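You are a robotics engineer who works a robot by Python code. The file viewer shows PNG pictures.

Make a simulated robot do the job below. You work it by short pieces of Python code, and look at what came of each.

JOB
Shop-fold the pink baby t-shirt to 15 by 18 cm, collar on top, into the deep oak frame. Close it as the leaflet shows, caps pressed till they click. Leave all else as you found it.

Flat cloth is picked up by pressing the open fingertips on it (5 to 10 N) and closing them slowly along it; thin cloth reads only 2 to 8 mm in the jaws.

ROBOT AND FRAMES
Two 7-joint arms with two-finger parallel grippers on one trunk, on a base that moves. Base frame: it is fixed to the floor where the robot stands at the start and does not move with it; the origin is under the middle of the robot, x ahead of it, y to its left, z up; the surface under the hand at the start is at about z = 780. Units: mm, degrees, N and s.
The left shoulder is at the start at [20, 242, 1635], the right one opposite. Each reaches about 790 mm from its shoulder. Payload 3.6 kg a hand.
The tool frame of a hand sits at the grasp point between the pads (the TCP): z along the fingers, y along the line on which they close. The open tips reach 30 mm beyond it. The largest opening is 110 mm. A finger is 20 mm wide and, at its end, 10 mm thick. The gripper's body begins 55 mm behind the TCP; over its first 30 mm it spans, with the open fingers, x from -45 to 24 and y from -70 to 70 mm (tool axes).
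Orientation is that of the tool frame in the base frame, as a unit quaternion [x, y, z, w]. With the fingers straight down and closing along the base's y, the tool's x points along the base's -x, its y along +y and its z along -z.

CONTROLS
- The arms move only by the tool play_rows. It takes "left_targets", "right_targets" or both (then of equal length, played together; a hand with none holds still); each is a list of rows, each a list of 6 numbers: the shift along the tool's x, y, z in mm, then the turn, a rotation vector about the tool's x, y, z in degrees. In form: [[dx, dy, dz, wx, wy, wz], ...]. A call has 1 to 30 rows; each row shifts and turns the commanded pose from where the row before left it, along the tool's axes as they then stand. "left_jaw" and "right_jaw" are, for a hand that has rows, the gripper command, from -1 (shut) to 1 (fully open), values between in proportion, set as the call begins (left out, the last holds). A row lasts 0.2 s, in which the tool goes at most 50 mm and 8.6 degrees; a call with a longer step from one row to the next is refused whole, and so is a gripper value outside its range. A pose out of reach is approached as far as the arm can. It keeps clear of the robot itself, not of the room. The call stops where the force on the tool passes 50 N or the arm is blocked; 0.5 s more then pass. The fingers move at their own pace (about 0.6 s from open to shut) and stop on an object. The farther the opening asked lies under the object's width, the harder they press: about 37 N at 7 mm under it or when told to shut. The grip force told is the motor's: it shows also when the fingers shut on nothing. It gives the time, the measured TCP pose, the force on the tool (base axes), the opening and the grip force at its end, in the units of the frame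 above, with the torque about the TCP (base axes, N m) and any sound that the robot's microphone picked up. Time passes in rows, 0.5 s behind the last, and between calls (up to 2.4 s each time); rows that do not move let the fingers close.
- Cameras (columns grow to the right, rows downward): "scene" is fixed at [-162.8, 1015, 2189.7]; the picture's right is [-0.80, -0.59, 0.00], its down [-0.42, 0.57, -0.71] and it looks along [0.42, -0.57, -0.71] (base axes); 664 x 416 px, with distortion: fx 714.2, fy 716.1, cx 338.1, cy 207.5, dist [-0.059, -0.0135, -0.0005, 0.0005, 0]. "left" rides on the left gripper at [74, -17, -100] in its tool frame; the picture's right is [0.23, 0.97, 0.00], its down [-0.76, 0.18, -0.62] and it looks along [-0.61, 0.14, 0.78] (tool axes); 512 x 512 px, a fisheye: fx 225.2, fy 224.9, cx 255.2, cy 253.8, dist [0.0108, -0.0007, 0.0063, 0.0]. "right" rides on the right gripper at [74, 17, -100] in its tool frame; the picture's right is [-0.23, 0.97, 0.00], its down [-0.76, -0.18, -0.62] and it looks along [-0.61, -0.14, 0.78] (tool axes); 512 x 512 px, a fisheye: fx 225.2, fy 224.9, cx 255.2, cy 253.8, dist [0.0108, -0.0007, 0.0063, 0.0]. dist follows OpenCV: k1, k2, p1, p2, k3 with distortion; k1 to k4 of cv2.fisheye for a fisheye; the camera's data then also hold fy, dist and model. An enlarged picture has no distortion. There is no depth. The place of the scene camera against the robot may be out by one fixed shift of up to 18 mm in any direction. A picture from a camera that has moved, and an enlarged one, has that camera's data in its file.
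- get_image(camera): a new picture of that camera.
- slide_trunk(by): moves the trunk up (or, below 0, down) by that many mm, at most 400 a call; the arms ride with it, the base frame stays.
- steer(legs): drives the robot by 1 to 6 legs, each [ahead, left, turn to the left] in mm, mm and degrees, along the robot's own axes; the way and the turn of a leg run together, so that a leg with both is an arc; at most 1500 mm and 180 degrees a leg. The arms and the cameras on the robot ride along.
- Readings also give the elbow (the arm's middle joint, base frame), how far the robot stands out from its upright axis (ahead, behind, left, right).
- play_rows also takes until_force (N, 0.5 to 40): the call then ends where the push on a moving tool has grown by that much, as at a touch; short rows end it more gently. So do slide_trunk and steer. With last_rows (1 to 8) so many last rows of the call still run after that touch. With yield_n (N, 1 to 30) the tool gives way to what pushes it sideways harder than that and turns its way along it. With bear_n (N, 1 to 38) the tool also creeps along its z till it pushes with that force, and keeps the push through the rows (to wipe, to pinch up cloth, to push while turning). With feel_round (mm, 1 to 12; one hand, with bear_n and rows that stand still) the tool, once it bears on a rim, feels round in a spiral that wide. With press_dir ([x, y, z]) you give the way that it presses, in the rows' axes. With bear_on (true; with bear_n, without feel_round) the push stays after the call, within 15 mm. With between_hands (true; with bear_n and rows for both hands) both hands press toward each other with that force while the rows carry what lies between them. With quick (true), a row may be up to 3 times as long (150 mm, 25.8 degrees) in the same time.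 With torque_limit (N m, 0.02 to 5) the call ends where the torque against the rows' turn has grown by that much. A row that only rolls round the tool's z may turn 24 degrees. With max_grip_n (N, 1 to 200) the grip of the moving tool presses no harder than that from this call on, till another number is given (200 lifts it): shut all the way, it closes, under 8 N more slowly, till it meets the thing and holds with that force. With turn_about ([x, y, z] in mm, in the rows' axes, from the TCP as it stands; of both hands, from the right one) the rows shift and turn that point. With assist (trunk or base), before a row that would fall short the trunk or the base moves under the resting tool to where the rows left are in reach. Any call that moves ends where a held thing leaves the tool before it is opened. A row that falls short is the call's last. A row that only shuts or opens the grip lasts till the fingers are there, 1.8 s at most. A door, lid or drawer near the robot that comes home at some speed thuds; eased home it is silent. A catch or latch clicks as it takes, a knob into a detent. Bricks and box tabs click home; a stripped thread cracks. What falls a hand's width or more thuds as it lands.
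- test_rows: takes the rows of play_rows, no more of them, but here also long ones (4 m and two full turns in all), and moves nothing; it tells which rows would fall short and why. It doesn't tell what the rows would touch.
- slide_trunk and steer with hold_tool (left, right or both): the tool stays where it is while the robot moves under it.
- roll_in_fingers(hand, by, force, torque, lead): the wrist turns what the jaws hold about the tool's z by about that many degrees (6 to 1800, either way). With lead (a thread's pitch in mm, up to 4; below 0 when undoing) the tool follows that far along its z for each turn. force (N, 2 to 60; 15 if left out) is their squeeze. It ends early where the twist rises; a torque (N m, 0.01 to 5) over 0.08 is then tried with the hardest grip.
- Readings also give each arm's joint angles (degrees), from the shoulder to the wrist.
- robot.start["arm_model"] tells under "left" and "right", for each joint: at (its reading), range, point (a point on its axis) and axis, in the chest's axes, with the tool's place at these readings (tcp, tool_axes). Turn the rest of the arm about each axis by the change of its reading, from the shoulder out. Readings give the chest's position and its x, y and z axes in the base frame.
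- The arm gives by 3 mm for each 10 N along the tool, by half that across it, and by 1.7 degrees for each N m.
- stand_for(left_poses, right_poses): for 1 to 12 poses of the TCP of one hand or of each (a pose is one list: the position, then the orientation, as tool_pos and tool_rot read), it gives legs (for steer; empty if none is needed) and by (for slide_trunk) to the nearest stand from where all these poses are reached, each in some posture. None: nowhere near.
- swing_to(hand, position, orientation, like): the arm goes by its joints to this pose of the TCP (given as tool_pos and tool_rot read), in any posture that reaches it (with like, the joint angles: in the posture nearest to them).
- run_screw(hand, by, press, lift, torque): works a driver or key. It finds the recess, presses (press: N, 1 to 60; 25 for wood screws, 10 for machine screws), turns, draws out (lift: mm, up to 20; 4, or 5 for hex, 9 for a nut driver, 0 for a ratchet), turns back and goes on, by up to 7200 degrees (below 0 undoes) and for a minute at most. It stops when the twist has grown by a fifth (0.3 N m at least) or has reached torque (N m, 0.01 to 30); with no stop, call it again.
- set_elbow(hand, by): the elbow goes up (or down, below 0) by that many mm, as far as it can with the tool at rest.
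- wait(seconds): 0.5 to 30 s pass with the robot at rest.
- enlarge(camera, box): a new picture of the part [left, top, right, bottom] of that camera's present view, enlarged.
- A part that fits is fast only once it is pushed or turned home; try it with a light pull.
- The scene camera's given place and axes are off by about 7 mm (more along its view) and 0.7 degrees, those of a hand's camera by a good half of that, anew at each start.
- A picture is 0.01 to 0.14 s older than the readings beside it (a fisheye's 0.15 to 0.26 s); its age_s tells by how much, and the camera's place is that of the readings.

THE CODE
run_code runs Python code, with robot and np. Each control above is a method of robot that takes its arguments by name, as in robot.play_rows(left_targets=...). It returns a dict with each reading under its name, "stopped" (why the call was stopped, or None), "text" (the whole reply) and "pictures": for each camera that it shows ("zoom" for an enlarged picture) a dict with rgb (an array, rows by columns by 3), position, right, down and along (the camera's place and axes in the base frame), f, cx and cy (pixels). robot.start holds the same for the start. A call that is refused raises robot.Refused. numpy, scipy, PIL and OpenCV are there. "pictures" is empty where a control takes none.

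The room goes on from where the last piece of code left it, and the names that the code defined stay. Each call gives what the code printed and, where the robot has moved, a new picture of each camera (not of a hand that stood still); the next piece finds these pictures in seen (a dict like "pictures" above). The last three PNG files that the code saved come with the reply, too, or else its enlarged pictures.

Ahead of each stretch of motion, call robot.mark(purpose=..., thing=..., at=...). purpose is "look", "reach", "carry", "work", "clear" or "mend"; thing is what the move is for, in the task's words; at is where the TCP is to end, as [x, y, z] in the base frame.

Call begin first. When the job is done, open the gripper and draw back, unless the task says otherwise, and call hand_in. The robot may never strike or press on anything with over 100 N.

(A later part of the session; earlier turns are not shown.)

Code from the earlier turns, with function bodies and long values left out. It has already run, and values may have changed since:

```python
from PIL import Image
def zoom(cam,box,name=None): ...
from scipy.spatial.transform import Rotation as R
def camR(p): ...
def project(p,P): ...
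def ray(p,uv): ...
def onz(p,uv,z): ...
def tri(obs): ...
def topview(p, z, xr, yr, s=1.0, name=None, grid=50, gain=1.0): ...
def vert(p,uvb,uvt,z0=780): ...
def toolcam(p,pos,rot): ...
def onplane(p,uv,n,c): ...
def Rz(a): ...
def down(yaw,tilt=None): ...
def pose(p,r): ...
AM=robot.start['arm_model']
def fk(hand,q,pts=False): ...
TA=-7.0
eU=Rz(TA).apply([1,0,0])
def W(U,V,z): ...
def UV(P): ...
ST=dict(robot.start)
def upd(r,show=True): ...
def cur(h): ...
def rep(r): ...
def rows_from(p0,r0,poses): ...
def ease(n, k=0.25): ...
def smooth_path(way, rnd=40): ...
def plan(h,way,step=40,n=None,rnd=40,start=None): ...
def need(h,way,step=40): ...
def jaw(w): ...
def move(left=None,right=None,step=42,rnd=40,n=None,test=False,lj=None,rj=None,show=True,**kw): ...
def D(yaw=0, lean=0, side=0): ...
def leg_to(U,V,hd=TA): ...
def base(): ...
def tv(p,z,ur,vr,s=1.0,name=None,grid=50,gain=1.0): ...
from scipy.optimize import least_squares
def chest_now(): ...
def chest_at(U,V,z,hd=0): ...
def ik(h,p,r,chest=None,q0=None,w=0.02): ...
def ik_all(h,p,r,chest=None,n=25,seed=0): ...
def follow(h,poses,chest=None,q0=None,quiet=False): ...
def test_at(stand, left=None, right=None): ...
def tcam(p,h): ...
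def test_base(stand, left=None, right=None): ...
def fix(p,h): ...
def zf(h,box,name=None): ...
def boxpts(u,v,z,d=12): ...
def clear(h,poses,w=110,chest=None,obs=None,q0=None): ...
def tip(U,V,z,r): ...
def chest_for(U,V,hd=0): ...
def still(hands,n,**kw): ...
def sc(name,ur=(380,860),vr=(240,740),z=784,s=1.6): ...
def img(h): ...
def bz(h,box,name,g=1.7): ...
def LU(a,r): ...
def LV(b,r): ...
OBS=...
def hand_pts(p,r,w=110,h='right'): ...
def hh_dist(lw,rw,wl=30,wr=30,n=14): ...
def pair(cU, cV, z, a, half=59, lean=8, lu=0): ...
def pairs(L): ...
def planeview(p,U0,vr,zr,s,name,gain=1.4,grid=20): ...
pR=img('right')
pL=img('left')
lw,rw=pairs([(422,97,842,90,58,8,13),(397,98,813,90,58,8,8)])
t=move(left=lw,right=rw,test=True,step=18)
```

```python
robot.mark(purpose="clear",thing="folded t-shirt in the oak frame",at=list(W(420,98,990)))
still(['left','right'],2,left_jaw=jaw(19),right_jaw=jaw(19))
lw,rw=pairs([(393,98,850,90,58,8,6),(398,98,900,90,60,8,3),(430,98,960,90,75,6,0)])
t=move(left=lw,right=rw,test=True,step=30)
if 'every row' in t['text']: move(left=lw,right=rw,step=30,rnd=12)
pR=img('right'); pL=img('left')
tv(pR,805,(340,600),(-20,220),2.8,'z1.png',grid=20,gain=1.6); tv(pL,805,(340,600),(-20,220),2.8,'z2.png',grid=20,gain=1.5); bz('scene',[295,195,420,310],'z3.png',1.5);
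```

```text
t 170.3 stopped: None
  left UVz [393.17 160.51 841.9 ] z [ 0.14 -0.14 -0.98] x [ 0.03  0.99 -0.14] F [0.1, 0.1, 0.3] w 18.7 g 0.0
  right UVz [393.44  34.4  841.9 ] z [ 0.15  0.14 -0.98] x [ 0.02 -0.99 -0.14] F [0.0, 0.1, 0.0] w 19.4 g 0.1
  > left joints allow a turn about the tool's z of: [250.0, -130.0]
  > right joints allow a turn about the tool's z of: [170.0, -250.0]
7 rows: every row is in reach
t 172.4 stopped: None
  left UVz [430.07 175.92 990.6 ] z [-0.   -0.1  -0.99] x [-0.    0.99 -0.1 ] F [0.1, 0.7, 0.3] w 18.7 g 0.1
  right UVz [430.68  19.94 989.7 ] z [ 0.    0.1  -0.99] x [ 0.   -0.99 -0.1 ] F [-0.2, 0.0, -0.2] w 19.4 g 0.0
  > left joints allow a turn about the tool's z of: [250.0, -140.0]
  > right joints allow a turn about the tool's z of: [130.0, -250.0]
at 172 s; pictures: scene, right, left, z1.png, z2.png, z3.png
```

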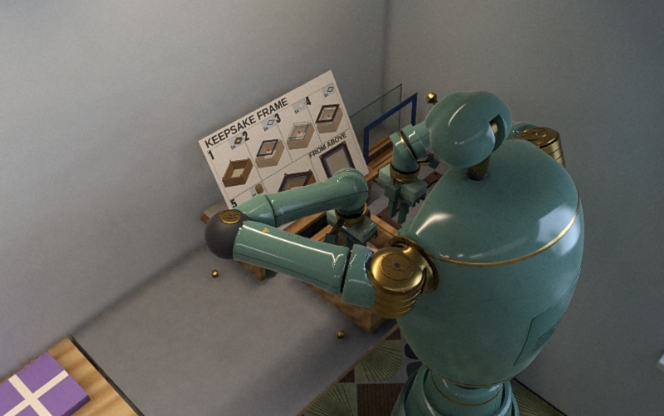

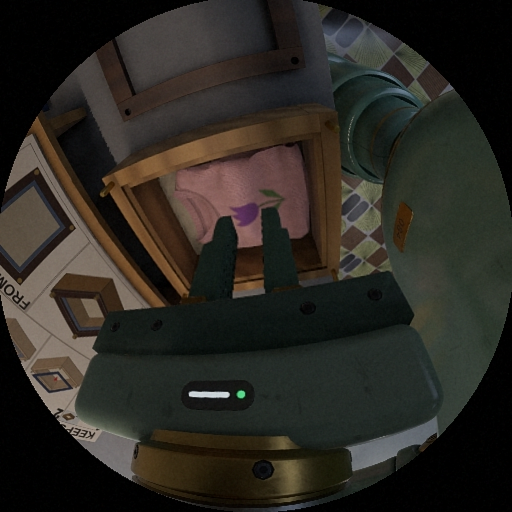

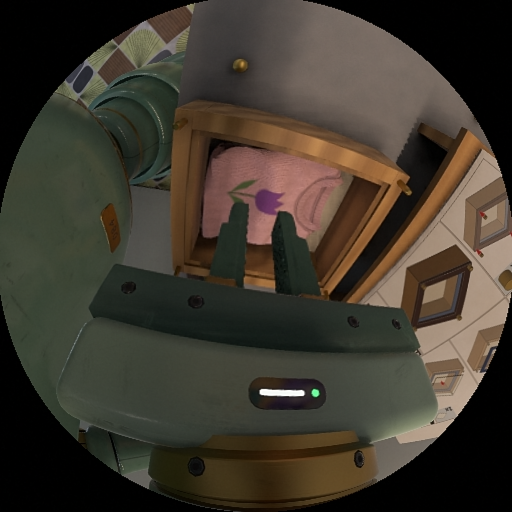

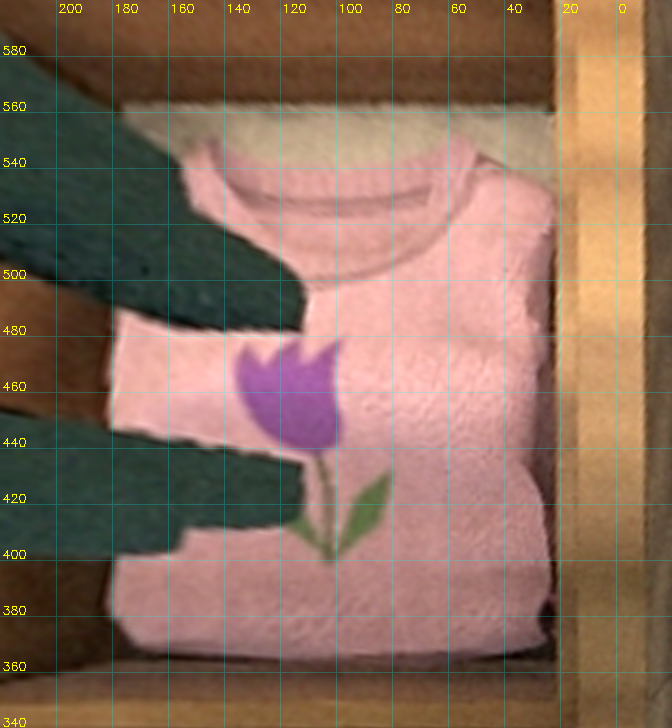

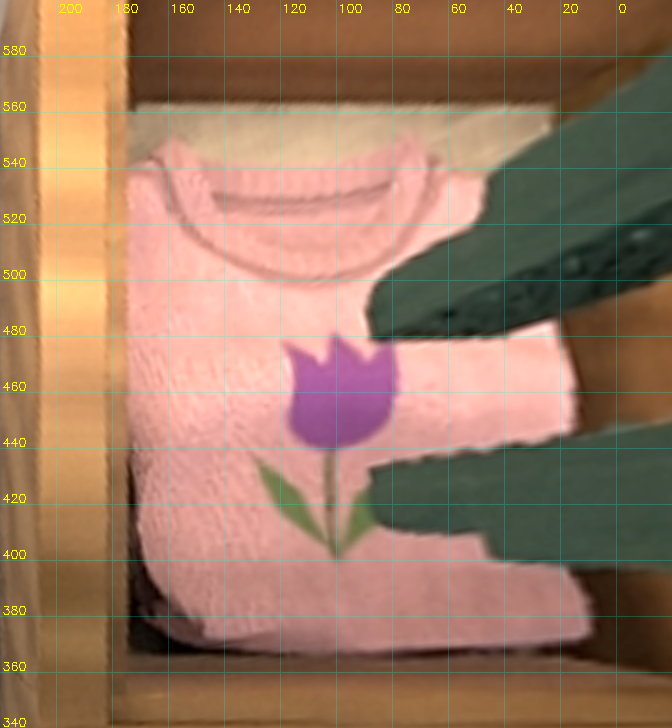

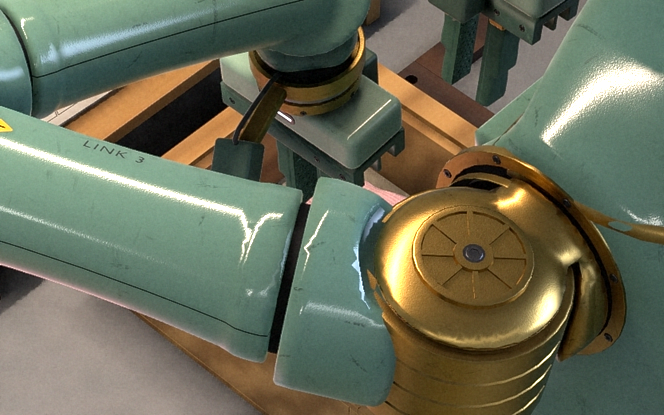

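```python
A=bz('right',[150,110,350,290],'z1.png',1.7); B=bz('left',[170,100,370,290],'z2.png',1.5)
KEEP={'boxR':pR,'boxL':pL}
```

```text
at 172 s; pictures: z1.png, z2.png
```

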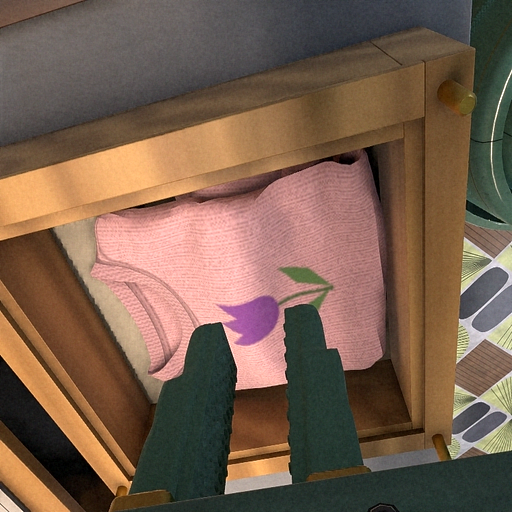

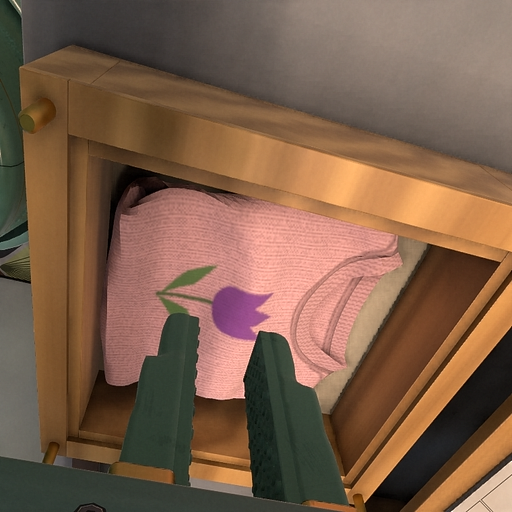

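```python
for n,a,b_ in [('collar R',(90,273),(346,366)),('collar L',(148,373),(403,263)),('stem foot',(333,287),(156,293)),('tulip tip mid',(223,324),(270,316)),('fold corner R',(366,150),(105,381)),('fold corner L',(380,363),(131,184)),('rebate NR',(424,63),(66,440)),('rebate NL',(424,441),(68,81))]:
    X,e=tri([(A,a),(B,b_)]); print(n,UV(X),e)
print('sides',[UV(onz(A,q,812))[1].round() for q in [(95,220),(180,203),(255,198),(320,166)]],[UV(onz(B,q,812))[1].round() for q in [(395,238),(300,210),(230,198),(170,188)]])
print('fold edge',UV(onz(A,(385,270),808)),UV(onz(B,(105,290),808)))
```

```text
collar R [561.27  62.93 789.04] [0.7, 0.7]
collar L [558.07 154.8  792.77] [1.2, 1.2]
stem foot [400.15 101.47 808.92] [1.6, 1.6]
tulip tip mid [478.36 107.77 816.37] [1.5, 1.5]
fold corner R [372.49  20.22 815.42] [1.5, 1.5]
fold corner L [375.99 168.45 817.  ] [2.9, 2.9]
rebate NR [351.21 -18.14 849.09] [1.6, 1.6]
rebate NL [353.12 215.44 859.1 ] [1.7, 1.7]
sides [np.float64(22.0), np.float64(25.0), np.float64(32.0), np.float64(24.0)] [np.float64(175.0), np.float64(176.0), np.float64(173.0), np.float64(170.0)]
fold edge [363.69  97.68 808.  ] [367.72  94.79 808.  ]
at 172 s; pictures: none, as the robot has not moved
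```

```python
robot.mark(purpose="work",thing="folded t-shirt: square it up in the frame",at=list(W(422,98,826)))
lw,rw=pairs([(435,99,880,90,56,8,0),(435,99,806,90,54,8,0)])
print(hh_dist(lw,rw,19,19))
t=move(left=lw,right=rw,test=True,step=32)
if 'every row' in t['text']:
    move(left=lw,right=rw,step=32,rnd=12,show=False)
    still(['left','right'],8,bear_n=3.5)
```

```text
[68, 63, 59, 54, 50, 46, 43, 40, 38, 36, 35, 34, 33, 33]
7 rows: every row is in reach
t 175.9 stopped: None
  left UVz [435.12 156.09 828.2 ] z [ 0.   -0.14 -0.99] x [-0.    0.99 -0.14] F [0.2, 0.2, 1.3] w 18.7 g 0.1
  right UVz [434.    42.11 830.1 ] z [ 0.    0.14 -0.99] x [ 0.   -0.99 -0.14] F [0.1, -0.1, 1.7] w 19.4 g 0.1
  > left joints allow a turn about the tool's z of: [210.0, -140.0]
  > right joints allow a turn about the tool's z of: [140.0, -200.0]
at 176 s; pictures: scene, right, left
```

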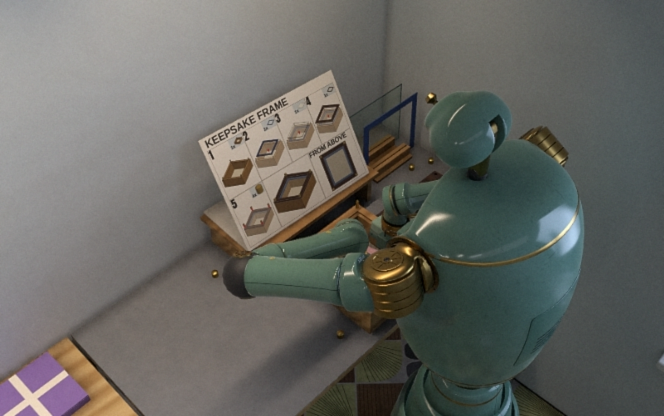

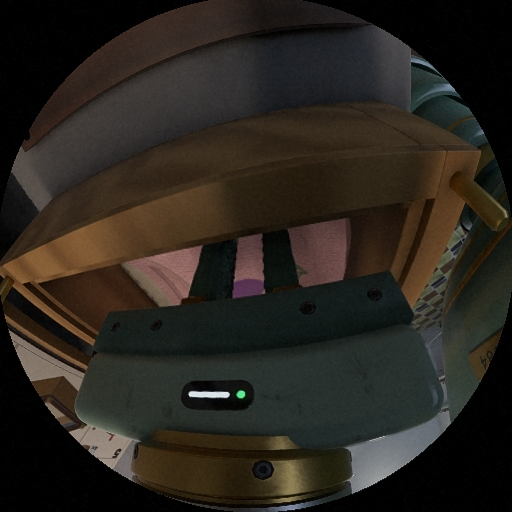

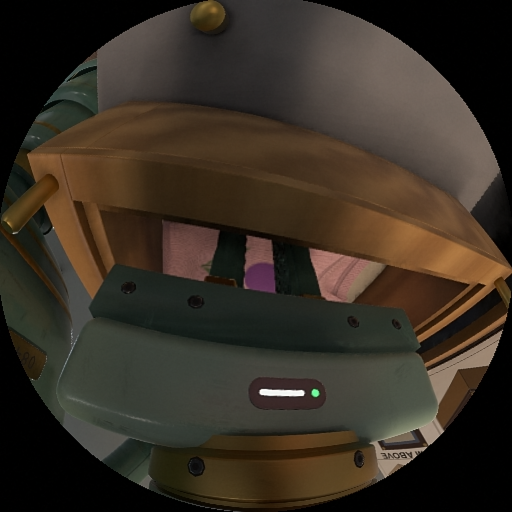

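```python
pl,ql=cur('left'); pr,qr=cur('right')
move(left=[(pl-13*eU,ql)],right=[(pr-13*eU,qr)],n=5,bear_n=3)
robot.mark(purpose="clear",thing="folded t-shirt in the oak frame",at=list(W(430,98,990)))
lw,rw=pairs([(422,99,860,90,55,8,0),(425,98,900,90,60,8,0),(440,98,960,90,80,6,0)])
move(left=lw,right=rw,step=36,rnd=12)
pR=img('right'); pL=img('left')
tv(pR,805,(340,600),(-20,220),2.8,'z3.png',grid=20,gain=1.6)
A=bz('right',[150,110,350,290],'z1.png',1.7); B=bz('left',[170,100,370,290],'z2.png',1.5)
```

```text
t 177.3 stopped: None
  left UVz [422.22 156.12 826.4 ] z [ 0.   -0.14 -0.99] x [-0.01  0.99 -0.14] F [1.3, 0.1, 2.4] w 18.7 g 0.1
  right UVz [420.27  42.33 829.1 ] z [-0.    0.14 -0.99] x [ 0.   -0.99 -0.14] F [1.2, -0.2, 2.6] w 19.4 g 0.6
  > left joints allow a turn about the tool's z of: [230.0, -130.0]
  > right joints allow a turn about the tool's z of: [140.0, -200.0]
t 179.2 stopped: None
  left UVz [440.2 181.2 989.6] z [-0.01 -0.1  -0.99] x [ 0.01  0.99 -0.1 ] F [-0.3, 0.0, -0.1] w 18.7 g 0.0
  right UVz [440.59  14.7  988.9 ] z [-0.    0.1  -0.99] x [-0.   -0.99 -0.1 ] F [0.2, -0.1, -0.5] w 19.4 g 0.2
  > left joints allow a turn about the tool's z of: [250.0, -170.0]
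  > right joints allow a turn about the tool's z of: [130.0, -250.0]
at 179 s; pictures: scene, right, left, z3.png, z1.png, z2.png
```

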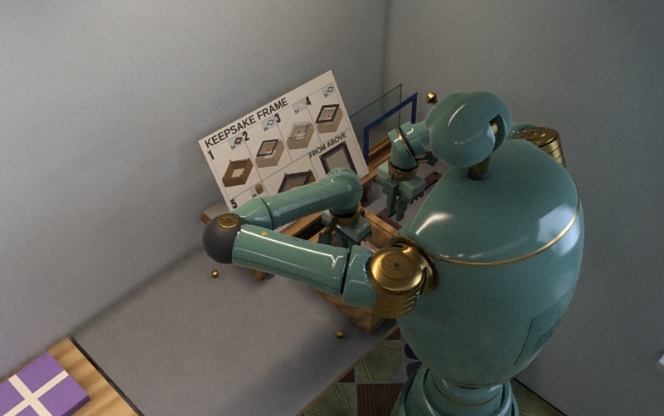

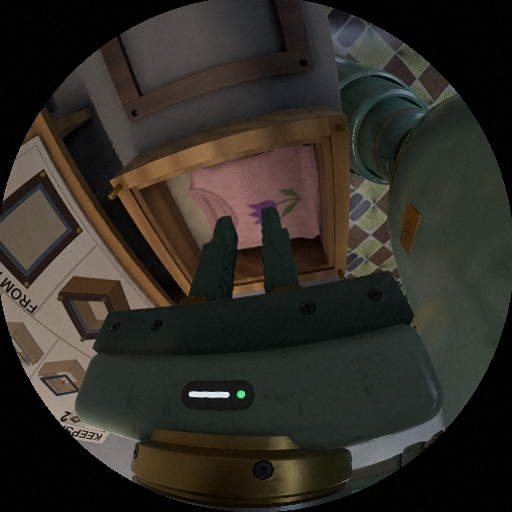

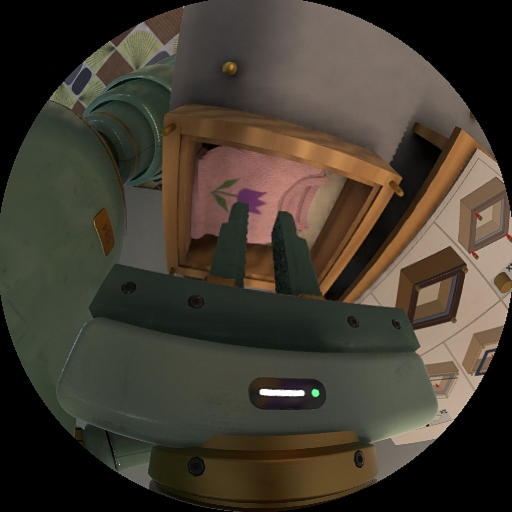

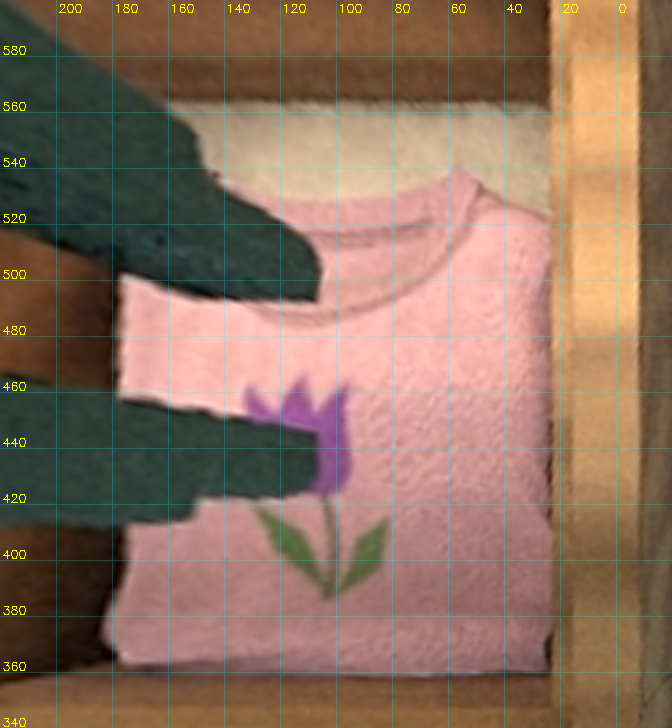

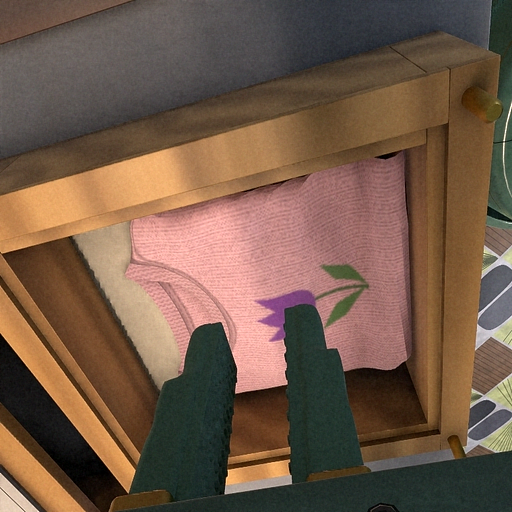

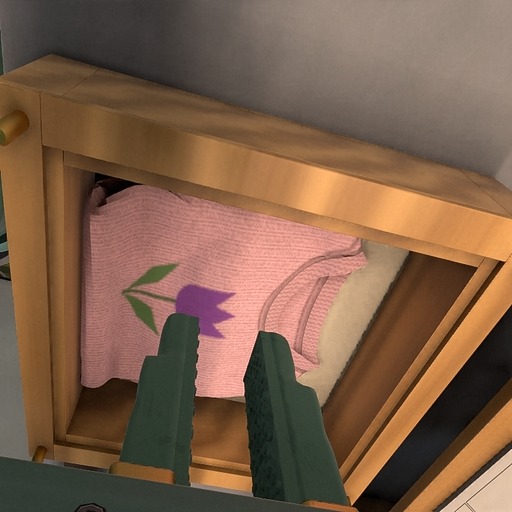

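```python
def frame(x,z):
    x=np.array(x,float);z=np.array(z,float);x/=np.linalg.norm(x);z/=np.linalg.norm(z);y=np.cross(z,x)
    return Rz(TA)*R.from_matrix(np.c_[x,y,z])
def Hq(pitch=0,yaw=0):
    # hand level, pointing to +V, camera toward the robot; pitch>0: fingers point down
    return Rz(yaw)*R.from_rotvec(-pitch*eU,degrees=True)*frame((-1,0,0),(0,1,0))
print((Rz(-TA)*Hq(10)).as_matrix())
OBS['wall']=boxpts((0,850),(-402,-398),(780,1500),15)
OBS['box']=boxpts((334,602),(-23,218),(850,885),12)
rw=[tip(540,-170,1030,D(90,0)),tip(688,-261,1030,D(90,0))]
rw2=[tip(690,-261,970,D(90,0)),tip(690,-261,1030,D(90,0)),tip(560,-230,1060,D(60,0)),tip(480,-170,1040,Hq(60,15)),tip(468,-90,960,Hq(25)),tip(468,-26,900,Hq(3)),tip(468,-26,864,Hq(3))]
move(right=rw+rw2,test=True)
clear('right',rw+rw2,20)
```

```text
[[-1.    0.   -0.  ]
 [ 0.    0.17  0.98]
 [ 0.    0.98 -0.17]]
41 rows: every row is in reach
[ 540. -170. 1060.] e0 [  77.   56.  -55.  120.  146. -144.   28.] elb [ 385. -391. 1147.] leaflet h138 a169 stand h171 a259 wall h124 a-44 box h199 a273 Vmin -446 bodyz 1115
[ 688. -261. 1060.] e0 [  77.   41.  -43.   76.  134. -159.    2.] elb [ 435. -337. 1132.] leaflet h117 a131 stand h200 a274 wall h33 a6 box h278 a297 Vmin -392 bodyz 1115
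[ 690. -261. 1000.] e0 [  66.   37.  -33.   76.  119. -154.   -6.] elb [ 428. -321. 1083.] leaflet h113 a121 stand h161 a222 wall h33 a22 box h253 a278 Vmin -376 bodyz 1055
[ 690. -261. 1060.] e0 [  78.   41.  -44.   75.  133. -157.    0.] elb [ 436. -337. 1135.] leaflet h116 a130 stand h200 a274 wall h33 a6 box h279 a298 Vmin -392 bodyz 1115
[ 560. -230. 1090.] e0 [  86.   63.  -60.  112.  148. -143.   45.] elb [ 360. -413. 1179.] leaflet h168 a192 stand h217 a297 wall h76 a-46 box h257 a311 Vmin -468 bodyz 1145
[ 484. -184. 1066.] e0 [  76.   78.  -60.  122.  150. -103.   61.] elb [ 281. -448. 1181.] leaflet h204 a228 stand h214 a285 wall h107 a-46 box h209 a302 Vmin -503 bodyz 1086
[ 468. -117.  973.] e0 [ 49.  82. -68. 122. 156. -52.  13.] elb [ 250. -452. 1152.] leaflet h160 a188 stand h159 a189 wall h156 a-49 box h94 a188 Vmin -507 bodyz 946
[468. -56. 902.] e0 [ 14.  55. -40. 106. 161. -63.  -0.] elb [ 238. -393. 1009.] leaflet h113 a128 stand h115 a126 wall h207 a-47 box h6 a97 Vmin -448 bodyz 850
[468. -56. 866.] e0 [ 14.  51. -41.  99. 161. -67.  -3.] elb [ 238. -378.  991.] leaflet h112 a127 stand h115 a124 wall h207 a-34 box h2 a95 Vmin -433 bodyz 814
at 179 s; pictures: scene
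```

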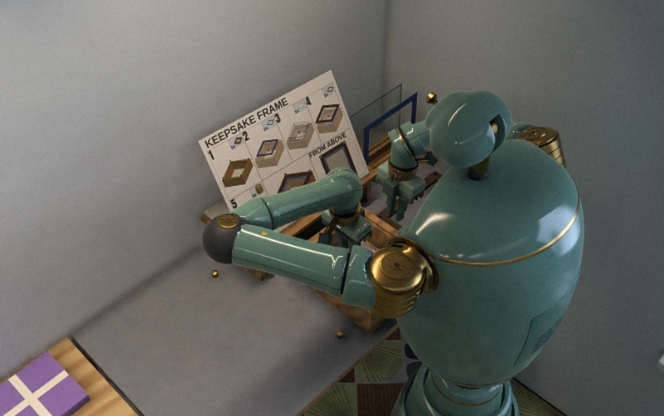

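```python
def dense(h,way,start=None,n=24):
    f,_=smooth_path([start or cur(h)]+list(way)); return [f(a) for a in np.linspace(0,1,n)]
def wallrun(h,poses,chest,q0=None):
    q=q0; vm=1e9; em=0; qs=[]
    for p,r in poses:
        q,e,P=ik(h,p,r,chest,q); em=max(em,e); vm=min(vm,P[3][1]-55,P[4][1]-50,P[5][1]-48); qs.append(q)
    qs=np.array(qs); return round(vm),round(em),np.round(qs.min(0)),np.round(qs.max(0))
def ride(stand,h):
    x,y,hd=ST['robot x, y, heading']; b0=np.array([x,y,0.]); Mx=Rz(TA+stand[2]-hd); p,r=cur(h)
    return W(stand[0],stand[1],0)+Mx.apply(p-b0),Mx*r
gl=[tip(620,-200,1040,D(90,0)),tip(745,-261,1030,D(90,0)),tip(745,-261,960,D(90,0)),tip(745,-261,1025,D(90,0)),tip(600,-200,1050,D(65,0)),tip(500,-130,1030,Hq(60,15)),tip(468,-70,960,Hq(25)),tip(468,-26,900,Hq(3)),tip(468,-26,864,Hq(3))]
for stand in [(135,150,25),(135,190,25),(140,170,35),(140,200,15),(140,230,30)]:
    ch=chest_for(*stand); s0=ride(stand,'right')
    print(stand,'shoulder',UV(ch[0]+ch[1]@np.array([19.7,-241.7,0])).round(),'hands ride to',UV(s0[0]).round(),UV(ride(stand,'left')[0]).round(),wallrun('right',dense('right',gl,s0,30),ch))
    print('    ',test_base(stand,None,gl))
```

```text
(135, 150, 25) shoulder [ 297.  -42. 1199.] hands ride to [451. 210. 989.] [380. 360. 990.] (-403, 67, array([  70.,   29., -144.,   80.,  125., -133.,  -39.]), array([129., 144., -61., 141., 161., -72.,  58.]))
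     right hand would fall short: row 1, 8, 9 (row 1: joint 4 at its end (1 is at the shoulder); short by 316.0 mm and 18.0 degrees; another posture of the arm reaches the last pose; with assist the robot looks for a place from which the rows are in reach)
(135, 190, 25) shoulder [ 297.   -2. 1199.] hands ride to [451. 250. 989.] [380. 400. 990.] (-364, 59, array([  70.,   29., -144.,   73.,  126., -133.,  -45.]), array([131., 144., -63., 141., 161., -86.,  58.]))
     right hand would fall short: row 1, 8, 9 (row 1: joint 4 at its end (1 is at the shoulder); short by 378.0 mm and 20.0 degrees; another posture of the arm reaches the last pose; with assist the robot looks for a place from which the rows are in reach)
(140, 170, 35) shoulder [ 333.   10. 1199.] hands ride to [441. 284. 989.] [345. 420. 990.] (-350, 82, array([  63.,   29., -144.,   81.,  126., -133.,  -52.]), array([118., 144., -56., 141., 161., -74.,  58.]))
     right hand would fall short: row 1, 2, 3, 4, 7, 8, 9 (row 1: joint 4 at its end (1 is at the shoulder); short by 452.0 mm and 31.0 degrees; another posture of the arm reaches the last pose; with assist the robot looks for a place from which the rows are in reach)
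(140, 200, 15) shoulder [ 266.  -17. 1199.] hands ride to [462. 204. 989.] [418. 365. 990.] (-382, 76, array([  57.,   29., -144.,   65.,  117., -138.,  -38.]), array([144., 144., -38., 140., 161., -81.,  58.]))
     right hand would fall short: row 8, 9 (row 8: joint 2, 3, 5 at its end (1 is at the shoulder); short by 20.0 mm and 5.0 degrees; another posture of the arm reaches the last pose; with assist the robot looks for a place from which the rows are in reach)
(140, 230, 30) shoulder [ 318.   53. 1199.] hands ride to [450. 317. 989.] [366. 461. 990.] (-315, 82, array([  67.,   29., -144.,   68.,  126., -133.,  -58.]), array([126., 144., -59., 141., 161., -89.,  58.]))
     right hand would fall short: row 1, 2, 7, 8, 9 (row 1: joint 4 at its end (1 is at the shoulder); short by 471.0 mm and 26.0 degrees; another posture of the arm reaches the last pose; with assist the robot looks for a place from which the rows are in reach)
at 179 s; pictures: scene
```

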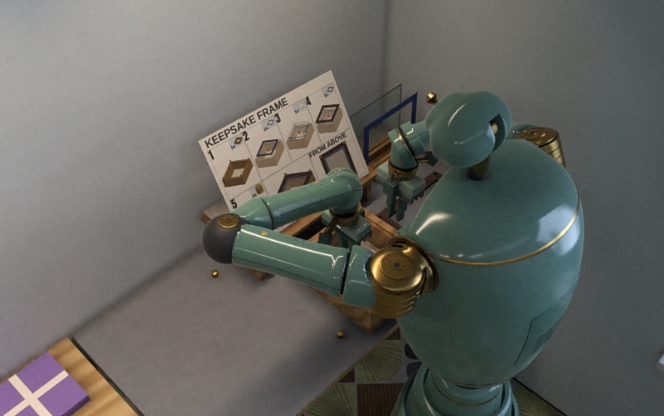

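```python
def chest_guess(U,V,z,hd=0):
    a=np.interp(z,[1200,1500,1700],[7.8,0,0]); Rm=Rz(TA+hd)*R.from_euler('y',a,degrees=True)
    return W(U,V,z)+Rz(TA+hd).apply([361*np.sin(np.radians(a)),0,0]),Rm.as_matrix()
def plate_path(U0):
    return [tip(U0,-261,1030,D(90,0)),tip(U0,-261,960,D(90,0)),tip(U0,-261,1025,D(90,0)),tip(640,-220,1040,D(70,0)),tip(540,-140,1030,Hq(58,25)),tip(480,-70,965,Hq(25,5)),tip(468,-26,900,Hq(3)),tip(468,-26,864,Hq(3))]
for stand in [(155,120,1350),(155,100,1320),(155,140,1320),(155,120,1290),(155,160,1290)]:
    ch=chest_guess(*stand); print(stand,'shoulder',UV(ch[0]+ch[1]@np.array([19.7,-241.7,0])).round())
    for U0 in (690,745):
        pp=plate_path(U0)
        q,e,P=ik('right',*pp[0],ch,[50,10,-10,50,40,-120,-40])
        print('   ',U0,np.round(q),'e%.0f'%e,P[3].round(),wallrun('right',dense('right',pp[1:],pp[0],30),ch,q))
```

```text
(155, 120, 1350) shoulder [ 199. -122. 1349.]
    690 [  49.    5.   21.   72.   54. -156.  -47.] e0 [ 439. -157. 1150.] (-338, 50, array([  45.,  -20.,   14.,   55.,  -71., -161.,  -67.]), array([106.,   9., 144., 101.,  54., -99., -20.]))
    745 [  60.   15.    2.   48.   56. -133.  -53.] e0 [ 466. -201. 1204.] (-338, 50, array([  49.,  -20.,   -3.,   41.,  -71., -161.,  -67.]), array([106.,  16., 144., 101.,  57., -99., -20.]))
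(155, 100, 1320) shoulder [ 204. -142. 1318.]
    690 [  55.   -6.   33.   77.   39. -161.  -53.] e0 [ 461. -123. 1140.] (-353, 70, array([  49.,  -20.,   27.,   70.,  -83., -161.,  -70.]), array([117.,  -2., 144., 107.,  40., -90., -23.]))
    745 [  60.   10.    8.   56.   57. -146.  -45.] e0 [ 474. -198. 1170.] (-353, 70, array([  54.,  -20.,    3.,   51.,  -83., -161.,  -70.]), array([118.,  12., 144., 107.,  57., -90., -23.]))
(155, 140, 1320) shoulder [ 204. -102. 1318.]
    690 [  55.    1.   31.   73.   45. -161.  -53.] e0 [ 462. -120. 1141.] (-331, 40, array([  49.,  -20.,   25.,   66.,  -69., -161.,  -66.]), array([ 108.,    5.,  144.,  103.,   45., -106.,  -21.]))
    745 [  62.   15.    6.   50.   58. -141.  -51.] e0 [ 473. -187. 1183.] (-331, 40, array([  56.,  -20.,    1.,   46.,  -69., -161.,  -66.]), array([ 108.,   17.,  144.,  103.,   58., -106.,  -21.]))
(155, 120, 1290) shoulder [ 209. -122. 1288.]
    690 [  62.   -8.   41.   78.   28. -161.  -61.] e0 [ 482.  -95. 1137.] (-347, 60, array([  55.,  -20.,   36.,   76.,  -82., -161.,  -70.]), array([120.,  -5., 144., 109.,  30., -96., -25.]))
    745 [  64.    8.   16.   57.   55. -155.  -44.] e0 [ 487. -173. 1153.] (-347, 60, array([  60.,  -20.,   10.,   54.,  -83., -161.,  -70.]), array([120.,  11., 144., 109.,  55., -96., -25.]))
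(155, 160, 1290) shoulder [ 209.  -82. 1288.]
    690 [  57.   41.  -25.   74.  109. -148.  -22.] e0 [ 416. -276. 1157.] (-421, 0, array([   2.,   38.,  -43.,   72.,   97., -148.,  -32.]), array([ 57.,  68., -22., 105., 161., -78.,  44.]))
    745 [  66.   16.   10.   51.   59. -148.  -49.] e0 [ 483. -171. 1166.] (-317, 28, array([  62.,  -20.,    5.,   48.,  -70., -161.,  -69.]), array([ 111.,   18.,  144.,  105.,   59., -110.,  -26.]))
at 179 s; pictures: none, as the robot has not moved
```

```python
def swivel(P):
    S,E,Wp=P[1],P[3],P[5]; n=(Wp-S)/np.linalg.norm(Wp-S); dn=np.array([0,0,-1.]); dn=dn-n*(dn@n); dn/=np.linalg.norm(dn); ot=np.cross(dn,n)
    e=E-S; return np.degrees(np.arctan2(e@ot,e@dn))
def listsol(h,ps,ch,n=120):
    sol=ik_all(h,*ps,ch,n=n)
    sol=[s for s in sol if s[0][0]<140]
    for br in(-1,1):
        ss=sorted([s for s in sol if np.sign(s[0][5])==br],key=lambda s:swivel(s[1]))
        print('  branch',br,len(ss))
        last=-999
        for q,P in ss:
            if swivel(P)-last>14: print('     sw %.0f'%swivel(P),np.round(q),np.round(P[3])); last=swivel(P)
ch=chest_for(155,225,0)
for nm,ps in [('pick mat',tip(690,-261,970,D(90,0))),('place',tip(468,-26,864,Hq(3)))]:
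    print(nm); listsol('right',ps,ch)
print(ST['right_joint angles'],swivel(ik('right',*cur('right'))[2]))
```

```text
pick mat
  branch -1 23
     sw -153 [ 126.   10.  144.   69. -129.  -67. -117.] [ 500.  -89. 1324.]
     sw -121 [ 113.   -1.  118.   69.  -91.  -85. -125.] [ 526.  -36. 1269.]
     sw -97 [ 100.   -5.   96.   69.  -63. -103. -121.] [ 534.  -18. 1211.]
     sw -55 [  79.   -0.   60.   69.   -6. -139.  -94.] [ 521.  -39. 1112.]
     sw 36 [  60.   42.  -14.   69.  113. -161.  -23.] [ 427. -220. 1077.]
     sw 50 [  64.   49.  -29.   69.  113. -144.  -31.] [ 415. -243. 1102.]
     sw 65 [  72.   55.  -47.   69.  116. -130.  -37.] [ 406. -261. 1132.]
     sw 80 [  86.   60.  -72.   69.  121. -116.  -43.] [ 401. -272. 1171.]
     sw 98 [ 104.   60. -103.   69.  127. -102.  -50.] [ 402. -273. 1214.]
     sw 113 [-61. 124.  52.  69. 135. -90. -57.] [ 407. -264. 1252.]
     sw 129 [-52. 130.  31.  69. 146. -80. -65.] [ 417. -245. 1286.]
     sw 148 [-47. 140.  11.  69. 161. -70. -77.] [ 434. -215. 1317.]
  branch 1 51
     sw -146 [124.   7. 138.  69.  21.  71.  21.] [ 507.  -74. 1314.]
     sw -123 [114.  -1. 120.  69.  38.  83.   7.] [ 525.  -39. 1274.]
     sw -99 [102.  -5.  98.  69.  52. 101.  -4.] [ 534.  -18. 1216.]
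     sw -84 [ 93.  -5.  85.  69.  58. 114. -10.] [ 534.  -18. 1179.]
     sw -68 [ 85.  -3.  71.  69.  63. 127. -16.] [ 529.  -26. 1141.]
     sw -48 [ 75.   2.  54.  69.  68. 147. -25.] [ 515.  -50. 1097.]
     sw 36 [ 60.  42. -14.  69. 150. 161.  14.] [ 427. -220. 1077.]
     sw 63 [  71.   55.  -45.   69. -161.  132.   47.] [ 407. -259. 1129.]
     sw 78 [  83.   59.  -68.   69. -141.  119.   58.] [ 402. -271. 1164.]
     sw 102 [ 108.   59. -109.   69. -112.   99.   67.] [ 403. -271. 1223.]
     sw 119 [-57. 126.  44.  69. -92.  86.  70.] [ 410. -258. 1264.]
     sw 135 [-50. 133.  25.  69. -73.  76.  68.] [ 422. -237. 1296.]
     sw 154 [-46. 143.   6.  69. -50.  67.  62.] [ 440. -203. 1325.]
place
  branch -1 35
     sw 47 [  -5.   30.   12.   90.  161. -124.   36.] [ 192. -179.  933.]
     sw 120 [  38.   72.  -81.   90. -161.  -83.  -26.] [ 288. -305. 1094.]
     sw 134 [  68.   70. -120.   90. -147.  -84.  -37.] [ 327. -302. 1122.]
  branch 1 26
     sw 21 [   2.   14.   28.   90. -149.  161.  108.] [ 215. -107.  899.]
     sw 77 [ -5.  50. -10.  90. -73. 100. 129.] [ 204. -254.  995.]
     sw 94 [  2.  62. -29.  90. -54.  90. 122.] [ 231. -285. 1037.]
     sw 111 [ 22.  70. -59.  90. -37.  84. 112.] [ 267. -302. 1076.]
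     sw 126 [ 52.  72. -98.  90. -23.  83. 102.] [ 304. -305. 1107.]
     sw 146 [  84.   64. -144.   90.   -5.   87.   85.] [ 362. -291. 1141.]
[70.9, 29.4, -68.7, 134.9, 126.0, -133.1, 57.8] 66.0508896219411
at 179 s; pictures: none, as the robot has not moved
```

```python
def ik_sw(h,p,r,ch,sw,q0):
    c,C=ch; pt=C.T@(np.asarray(p)-c); Rt=C.T@r.as_matrix()
    def res(q):
        a,b,P=fk(h,q,True); d=(swivel(UV(P@C.T+c))-sw+180)%360-180
        return np.r_[a-pt,R.from_matrix(b.T@Rt).as_rotvec()*300,d*2]
    s=least_squares(res,np.array(q0,float),max_nfev=40); P=fk(h,s.x,True)[2]
    q=s.x.copy(); q[6]=(q[6]+180)%360-180
    return q,np.linalg.norm(s.fun),UV(P@C.T+c)
for stand in [(155,225,1200),(155,180,1200),(155,180,1300),(155,140,1330)]:
    ch=chest_guess(*stand)
    for tilt in (0,25,35):
        ps=tip(468+tilt,-30,864,Hq(3,-tilt)); q=[0,40,-10,90,150,-90,20]; out=[]
        for sw in (30,45,60,75,90):
            q,e,P=ik_sw('right',*ps,ch,sw,q); out.append('sw%d q2 %.0f q4 %.0f q5 %.0f q6 %.0f eV %.0f%s'%(sw,q[1],q[3],q[4],q[5],P[3][1],' X' if e>2 else ''))
        print(stand,tilt,' | '.join(out))
```

```text
(155, 225, 1200) 0 sw30 q2 19 q4 90 q5 167 q6 -147 eV -131 | sw45 q2 29 q4 90 q5 162 q6 -128 eV -174 | sw60 q2 39 q4 90 q5 163 q6 -113 eV -215 | sw75 q2 49 q4 90 q5 168 q6 -102 eV -251 | sw90 q2 59 q4 90 q5 176 q6 -93 eV -279
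(155, 225, 1200) 25 sw30 q2 11 q4 102 q5 142 q6 -112 eV -92 | sw45 q2 21 q4 102 q5 144 q6 -96 eV -140 | sw60 q2 32 q4 102 q5 150 q6 -83 eV -187 | sw75 q2 43 q4 102 q5 158 q6 -72 eV -231 | sw90 q2 54 q4 102 q5 171 q6 -64 eV -268
(155, 225, 1200) 35 sw30 q2 7 q4 107 q5 135 q6 -99 eV -71 | sw45 q2 18 q4 107 q5 138 q6 -83 eV -122 | sw60 q2 29 q4 107 q5 145 q6 -70 eV -172 | sw75 q2 40 q4 107 q5 156 q6 -59 eV -220 | sw90 q2 52 q4 107 q5 172 q6 -51 eV -260
(155, 180, 1200) 0 sw30 q2 18 q4 96 q5 156 q6 -133 eV -166 | sw45 q2 28 q4 96 q5 154 q6 -116 eV -213 | sw60 q2 39 q4 96 q5 157 q6 -102 eV -257 | sw75 q2 50 q4 96 q5 163 q6 -90 eV -295 | sw90 q2 59 q4 96 q5 173 q6 -81 eV -323
(155, 180, 1200) 25 sw30 q2 10 q4 107 q5 136 q6 -101 eV -128 | sw45 q2 21 q4 107 q5 139 q6 -86 eV -181 | sw60 q2 32 q4 107 q5 145 q6 -72 eV -232 | sw75 q2 44 q4 107 q5 155 q6 -61 eV -278 | sw90 q2 56 q4 107 q5 170 q6 -53 eV -315
(155, 180, 1200) 35 sw30 q2 7 q4 112 q5 129 q6 -88 eV -110 | sw45 q2 18 q4 112 q5 133 q6 -72 eV -166 | sw60 q2 30 q4 112 q5 141 q6 -59 eV -220 | sw75 q2 42 q4 112 q5 154 q6 -48 eV -269 | sw90 q2 54 q4 112 q5 174 q6 -40 eV -309
(155, 180, 1300) 0 sw30 q2 17 q4 68 q5 149 q6 -134 eV -161 | sw45 q2 25 q4 68 q5 152 q6 -120 eV -195 | sw60 q2 33 q4 68 q5 158 q6 -109 eV -227 | sw75 q2 41 q4 68 q5 167 q6 -100 eV -255 | sw90 q2 47 q4 68 q5 177 q6 -93 eV -276
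(155, 180, 1300) 25 sw30 q2 11 q4 81 q5 136 q6 -102 eV -132 | sw45 q2 20 q4 81 q5 143 q6 -89 eV -174 | sw60 q2 30 q4 81 q5 152 q6 -78 eV -215 | sw75 q2 39 q4 81 q5 164 q6 -70 eV -251 | sw90 q2 47 q4 81 q5 179 q6 -64 eV -281
(155, 180, 1300) 35 sw30 q2 9 q4 86 q5 133 q6 -88 eV -117 | sw45 q2 18 q4 86 q5 141 q6 -76 eV -163 | sw60 q2 28 q4 86 q5 151 q6 -65 eV -207 | sw75 q2 38 q4 86 q5 166 q6 -58 eV -246 | sw90 q2 47 q4 86 q5 185 q6 -53 eV -278
(155, 140, 1330) 0 sw30 q2 16 q4 61 q5 143 q6 -123 eV -190 | sw45 q2 24 q4 61 q5 149 q6 -112 eV -222 | sw60 q2 31 q4 61 q5 157 q6 -102 eV -250 | sw75 q2 37 q4 61 q5 167 q6 -94 eV -274 | sw90 q2 42 q4 61 q5 179 q6 -88 eV -291
(155, 140, 1330) 25 sw30 q2 12 q4 75 q5 135 q6 -92 eV -170 | sw45 q2 21 q4 75 q5 144 q6 -81 eV -210 | sw60 q2 29 q4 75 q5 155 q6 -72 eV -247 | sw75 q2 37 q4 75 q5 169 q6 -65 eV -279 | sw90 q2 44 q4 75 q5 186 q6 -61 eV -303
(155, 140, 1330) 35 sw30 q2 10 q4 80 q5 134 q6 -78 eV -161 | sw45 q2 19 q4 80 q5 144 q6 -68 eV -203 | sw60 q2 29 q4 80 q5 158 q6 -59 eV -243 | sw75 q2 37 q4 80 q5 175 q6 -53 eV -277 | sw90 q2 44 q4 80 q5 196 q6 -52 eV -303
at 179 s; pictures: none, as the robot has not moved
```

```python
P0=D(90,0); TILT=12
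G0=LV(-TILT,P0); REL=P0.inv()*G0
def G(P): return P*REL
def Pq(pitch,yaw=0): return Hq(pitch,yaw)
print((Rz(-TA)*Pq(90,90)).as_matrix().round(2),(Rz(-TA)*P0).as_matrix().round(2),(Rz(-TA)*G(Pq(3))).as_matrix().round(2))
def carry_path(U0,Vg=-245):
    return [tip(U0,Vg,1022,G0),tip(625,-215,1025,G(Pq(88,78))),tip(545,-160,1010,G(Pq(66,40))),tip(500,-100,975,G(Pq(38,12))),tip(484,-45,925,G(Pq(12,2))),tip(484,-30,890,G(Pq(3)))]
def worst(h,poses,ch,q0,sws=range(20,140,12)):
    rg=np.array(AM[h]['range']); out=[]; qs={s:q0 for s in sws}
    for p,r in poses:
        ok=[]
        for s in sws:
            q,e,P=ik_sw(h,p,r,ch,s,qs[s])
            if e<3: qs[s]=q
            if e<3 and np.all(q>rg[:,0]+2) and np.all(q<rg[:,1]-2): ok.append((s,P[3][1]))
        out.append('%s:%s'%((ok[0][0],ok[-1][0]),round(min(o[1] for o in ok))) if ok else 'NONE')
    return ' '.join(out)
for stand in [(160,195,0),(160,215,0)]:
    ch=chest_for(*stand)
    for U0 in (690,745):
        app=[tip(560,-90,1020,D(90,0)),tip(U0,-245,1025,G0),tip(U0,-245,962,G0)]
        pp=app+carry_path(U0)+[tip(484,-30,864,G(Pq(3)))]
        print(stand,U0,worst('right',pp,ch,[72,50,-50,80,116,-130,-20]))
        print('    ',test_base(stand,None,[ride(stand,'right')]+pp))
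```

```text
[[-0. -1.  0.]
 [-1.  0.  0.]
 [-0. -0. -1.]] [[ 0. -1.  0.]
 [-1. -0.  0.]
 [-0.  0. -1.]] [[-0.98  0.    0.21]
 [ 0.21  0.05  0.98]
 [-0.01  1.   -0.05]]
(160, 195, 0) 690 (68, 116):-318 (56, 116):-306 (44, 116):-307 (56, 116):-306 (56, 104):-336 (56, 92):-353 (56, 80):-346 (56, 80):-312 (56, 68):-262 (56, 68):-255
     right hand would fall short: row 9, 10, 11 (row 9: joint 3, 5 at its end (1 is at the shoulder); short by 46.0 mm and 16.0 degrees; another posture of the arm reaches the last pose; with assist the robot looks for a place from which the rows are in reach)
(160, 195, 0) 745 (68, 116):-318 (32, 116):-256 (20, 116):-258 (32, 116):-257 (56, 104):-336 (56, 92):-353 (56, 80):-346 (56, 80):-312 (56, 68):-262 (56, 68):-255
     right hand would fall short: row 9, 10, 11 (row 9: joint 5 at its end (1 is at the shoulder); short by 59.0 mm and 20.0 degrees; another posture of the arm reaches the last pose; with assist the robot looks for a place from which the rows are in reach)
(160, 215, 0) 690 (68, 104):-305 (56, 116):-286 (44, 116):-287 (56, 116):-286 (56, 104):-318 (56, 92):-334 (56, 92):-337 (56, 80):-291 (56, 68):-243 (56, 68):-236
     right hand would fall short: row 9, 10, 11 (row 9: joint 3, 5 at its end (1 is at the shoulder); short by 49.0 mm and 17.0 degrees; another posture of the arm reaches the last pose; with assist the robot looks for a place from which the rows are in reach)
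(160, 215, 0) 745 (68, 104):-305 (20, 116):-232 (20, 116):-234 (20, 116):-232 (56, 104):-318 (56, 92):-334 (56, 92):-337 (56, 80):-291 (56, 68):-243 (56, 68):-236
     right hand would fall short: row 9, 10, 11 (row 9: joint 3, 5 at its end (1 is at the shoulder); short by 49.0 mm and 17.0 degrees; another posture of the arm reaches the last pose; with assist the robot looks for a place from which the rows are in reach)
at 179 s; pictures: scene
```

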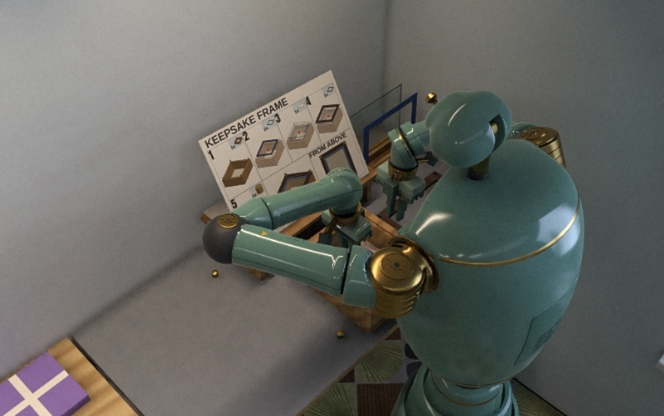

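```python
robot.mark(purpose="reach",thing="blue mat in the rack",at=list(W(690,-251,1055)))
r=upd(robot.steer(legs=[leg_to(160,205)]),False); base()
app=[tip(560,-80,1015,D(90,0)),tip(688,-245,1025,G0)]
t=move(right=app,test=True)
clear('right',app,30)
```

```text
base UV [156.39 204.08] head 0.40000000000000036 chest [ 206.96  205.86 1202.1 ] [0.9836, -0.1199, -0.135] out [410.0, 320.0, 460.0, 440.0] trunk [-315.0, 448.0] elbows [ 498.97  596.15 1228.1 ] [ 485.07 -166.22 1080.2 ]
14 rows: every row is in reach
[ 560.  -80. 1045.] e0 [  71.   60.  -51.  123.  143. -142.   24.] elb [ 392. -295. 1138.] leaflet h98 a133 stand h142 a235 wall h214 a48 box h138 a228 Vmin -350 bodyz 1100
[ 688. -251. 1054.] e0 [  70.   51.  -29.   69.  137. -156.  -17.] elb [ 423. -269. 1126.] leaflet h120 a142 stand h187 a273 wall h18 a56 box h263 a251 Vmin -381 bodyz 1103
at 181 s; pictures: scene, right, left
```

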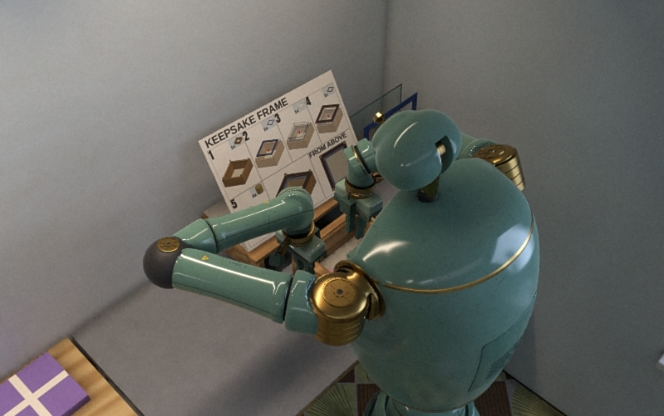

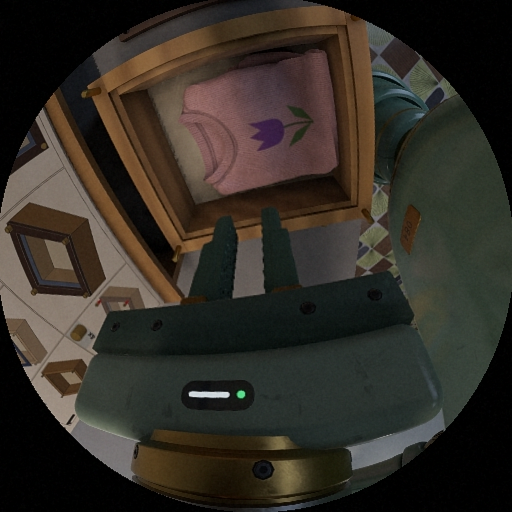

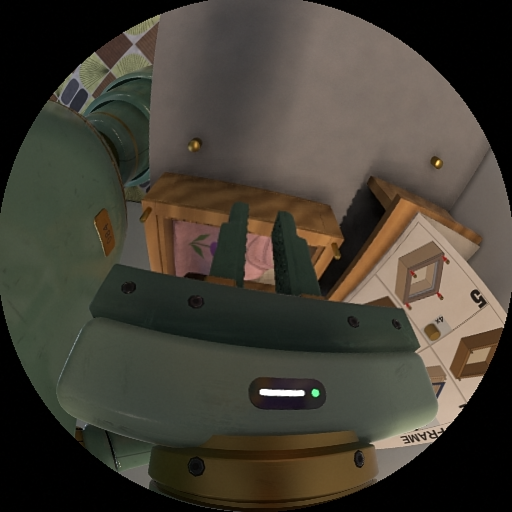

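```python
import inspect
for h in ['scene','left','right']:
    p=img(h); Image.fromarray(p['rgb']).resize((p['rgb'].shape[1]*2,p['rgb'].shape[0]*2),Image.BICUBIC).save(h+'_now.png')
print(ST['text'][:1500])
print(AM['right']['range'])
```

```text
clock: 180.7
left_tool_pos: [503.9, 233.3, 989.2]
left_tool_rot: [0.749, 0.66, -0.041, 0.033]
left_force: [0.2, 0.5, -0.1]
left_ft_torque: [-0.06, 0.01, 0.0]
left_width: 18.7
left_gripper_force: 0.1
left_joint angles: [104.9, 33.7, -101.8, 135.6, 113.6, -88.5, 37.4]
left_elbow: [567.9, 530.9, 1228.1]
right_tool_pos: [484.8, 68.2, 989.0]
right_tool_rot: [-0.66, 0.749, 0.035, 0.039]
right_force: [0.0, 0.2, -0.2]
right_ft_torque: [-0.02, 0.02, 0.03]
right_width: 19.4
right_gripper_force: 0.0
right_joint angles: [70.9, 29.4, -68.7, 134.8, 125.9, -133.1, 57.8]
right_elbow: [461.2, -224.1, 1080.2]
trunk travel left (down, up): [-315.0, 448.0]
robot x, y, heading: [180.1, 183.5, -6.6]
stands out: [410.0, 320.0, 460.0, 440.0]
chest position: [230.5, 179.1, 1202.1]
chest axes: [[0.9836, -0.1199, -0.135], [0.1209, 0.9927, -0.0011], [0.1341, -0.0152, 0.9908]]
[[-66.0, 170.0], [-23.0, 147.0], [-147.0, 147.0], [2.0, 144.0], [-164.0, 164.0], [-164.0, 164.0], [-172.0, 172.0]]
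at 181 s; pictures: scene_now.png, left_now.png, right_now.png
```

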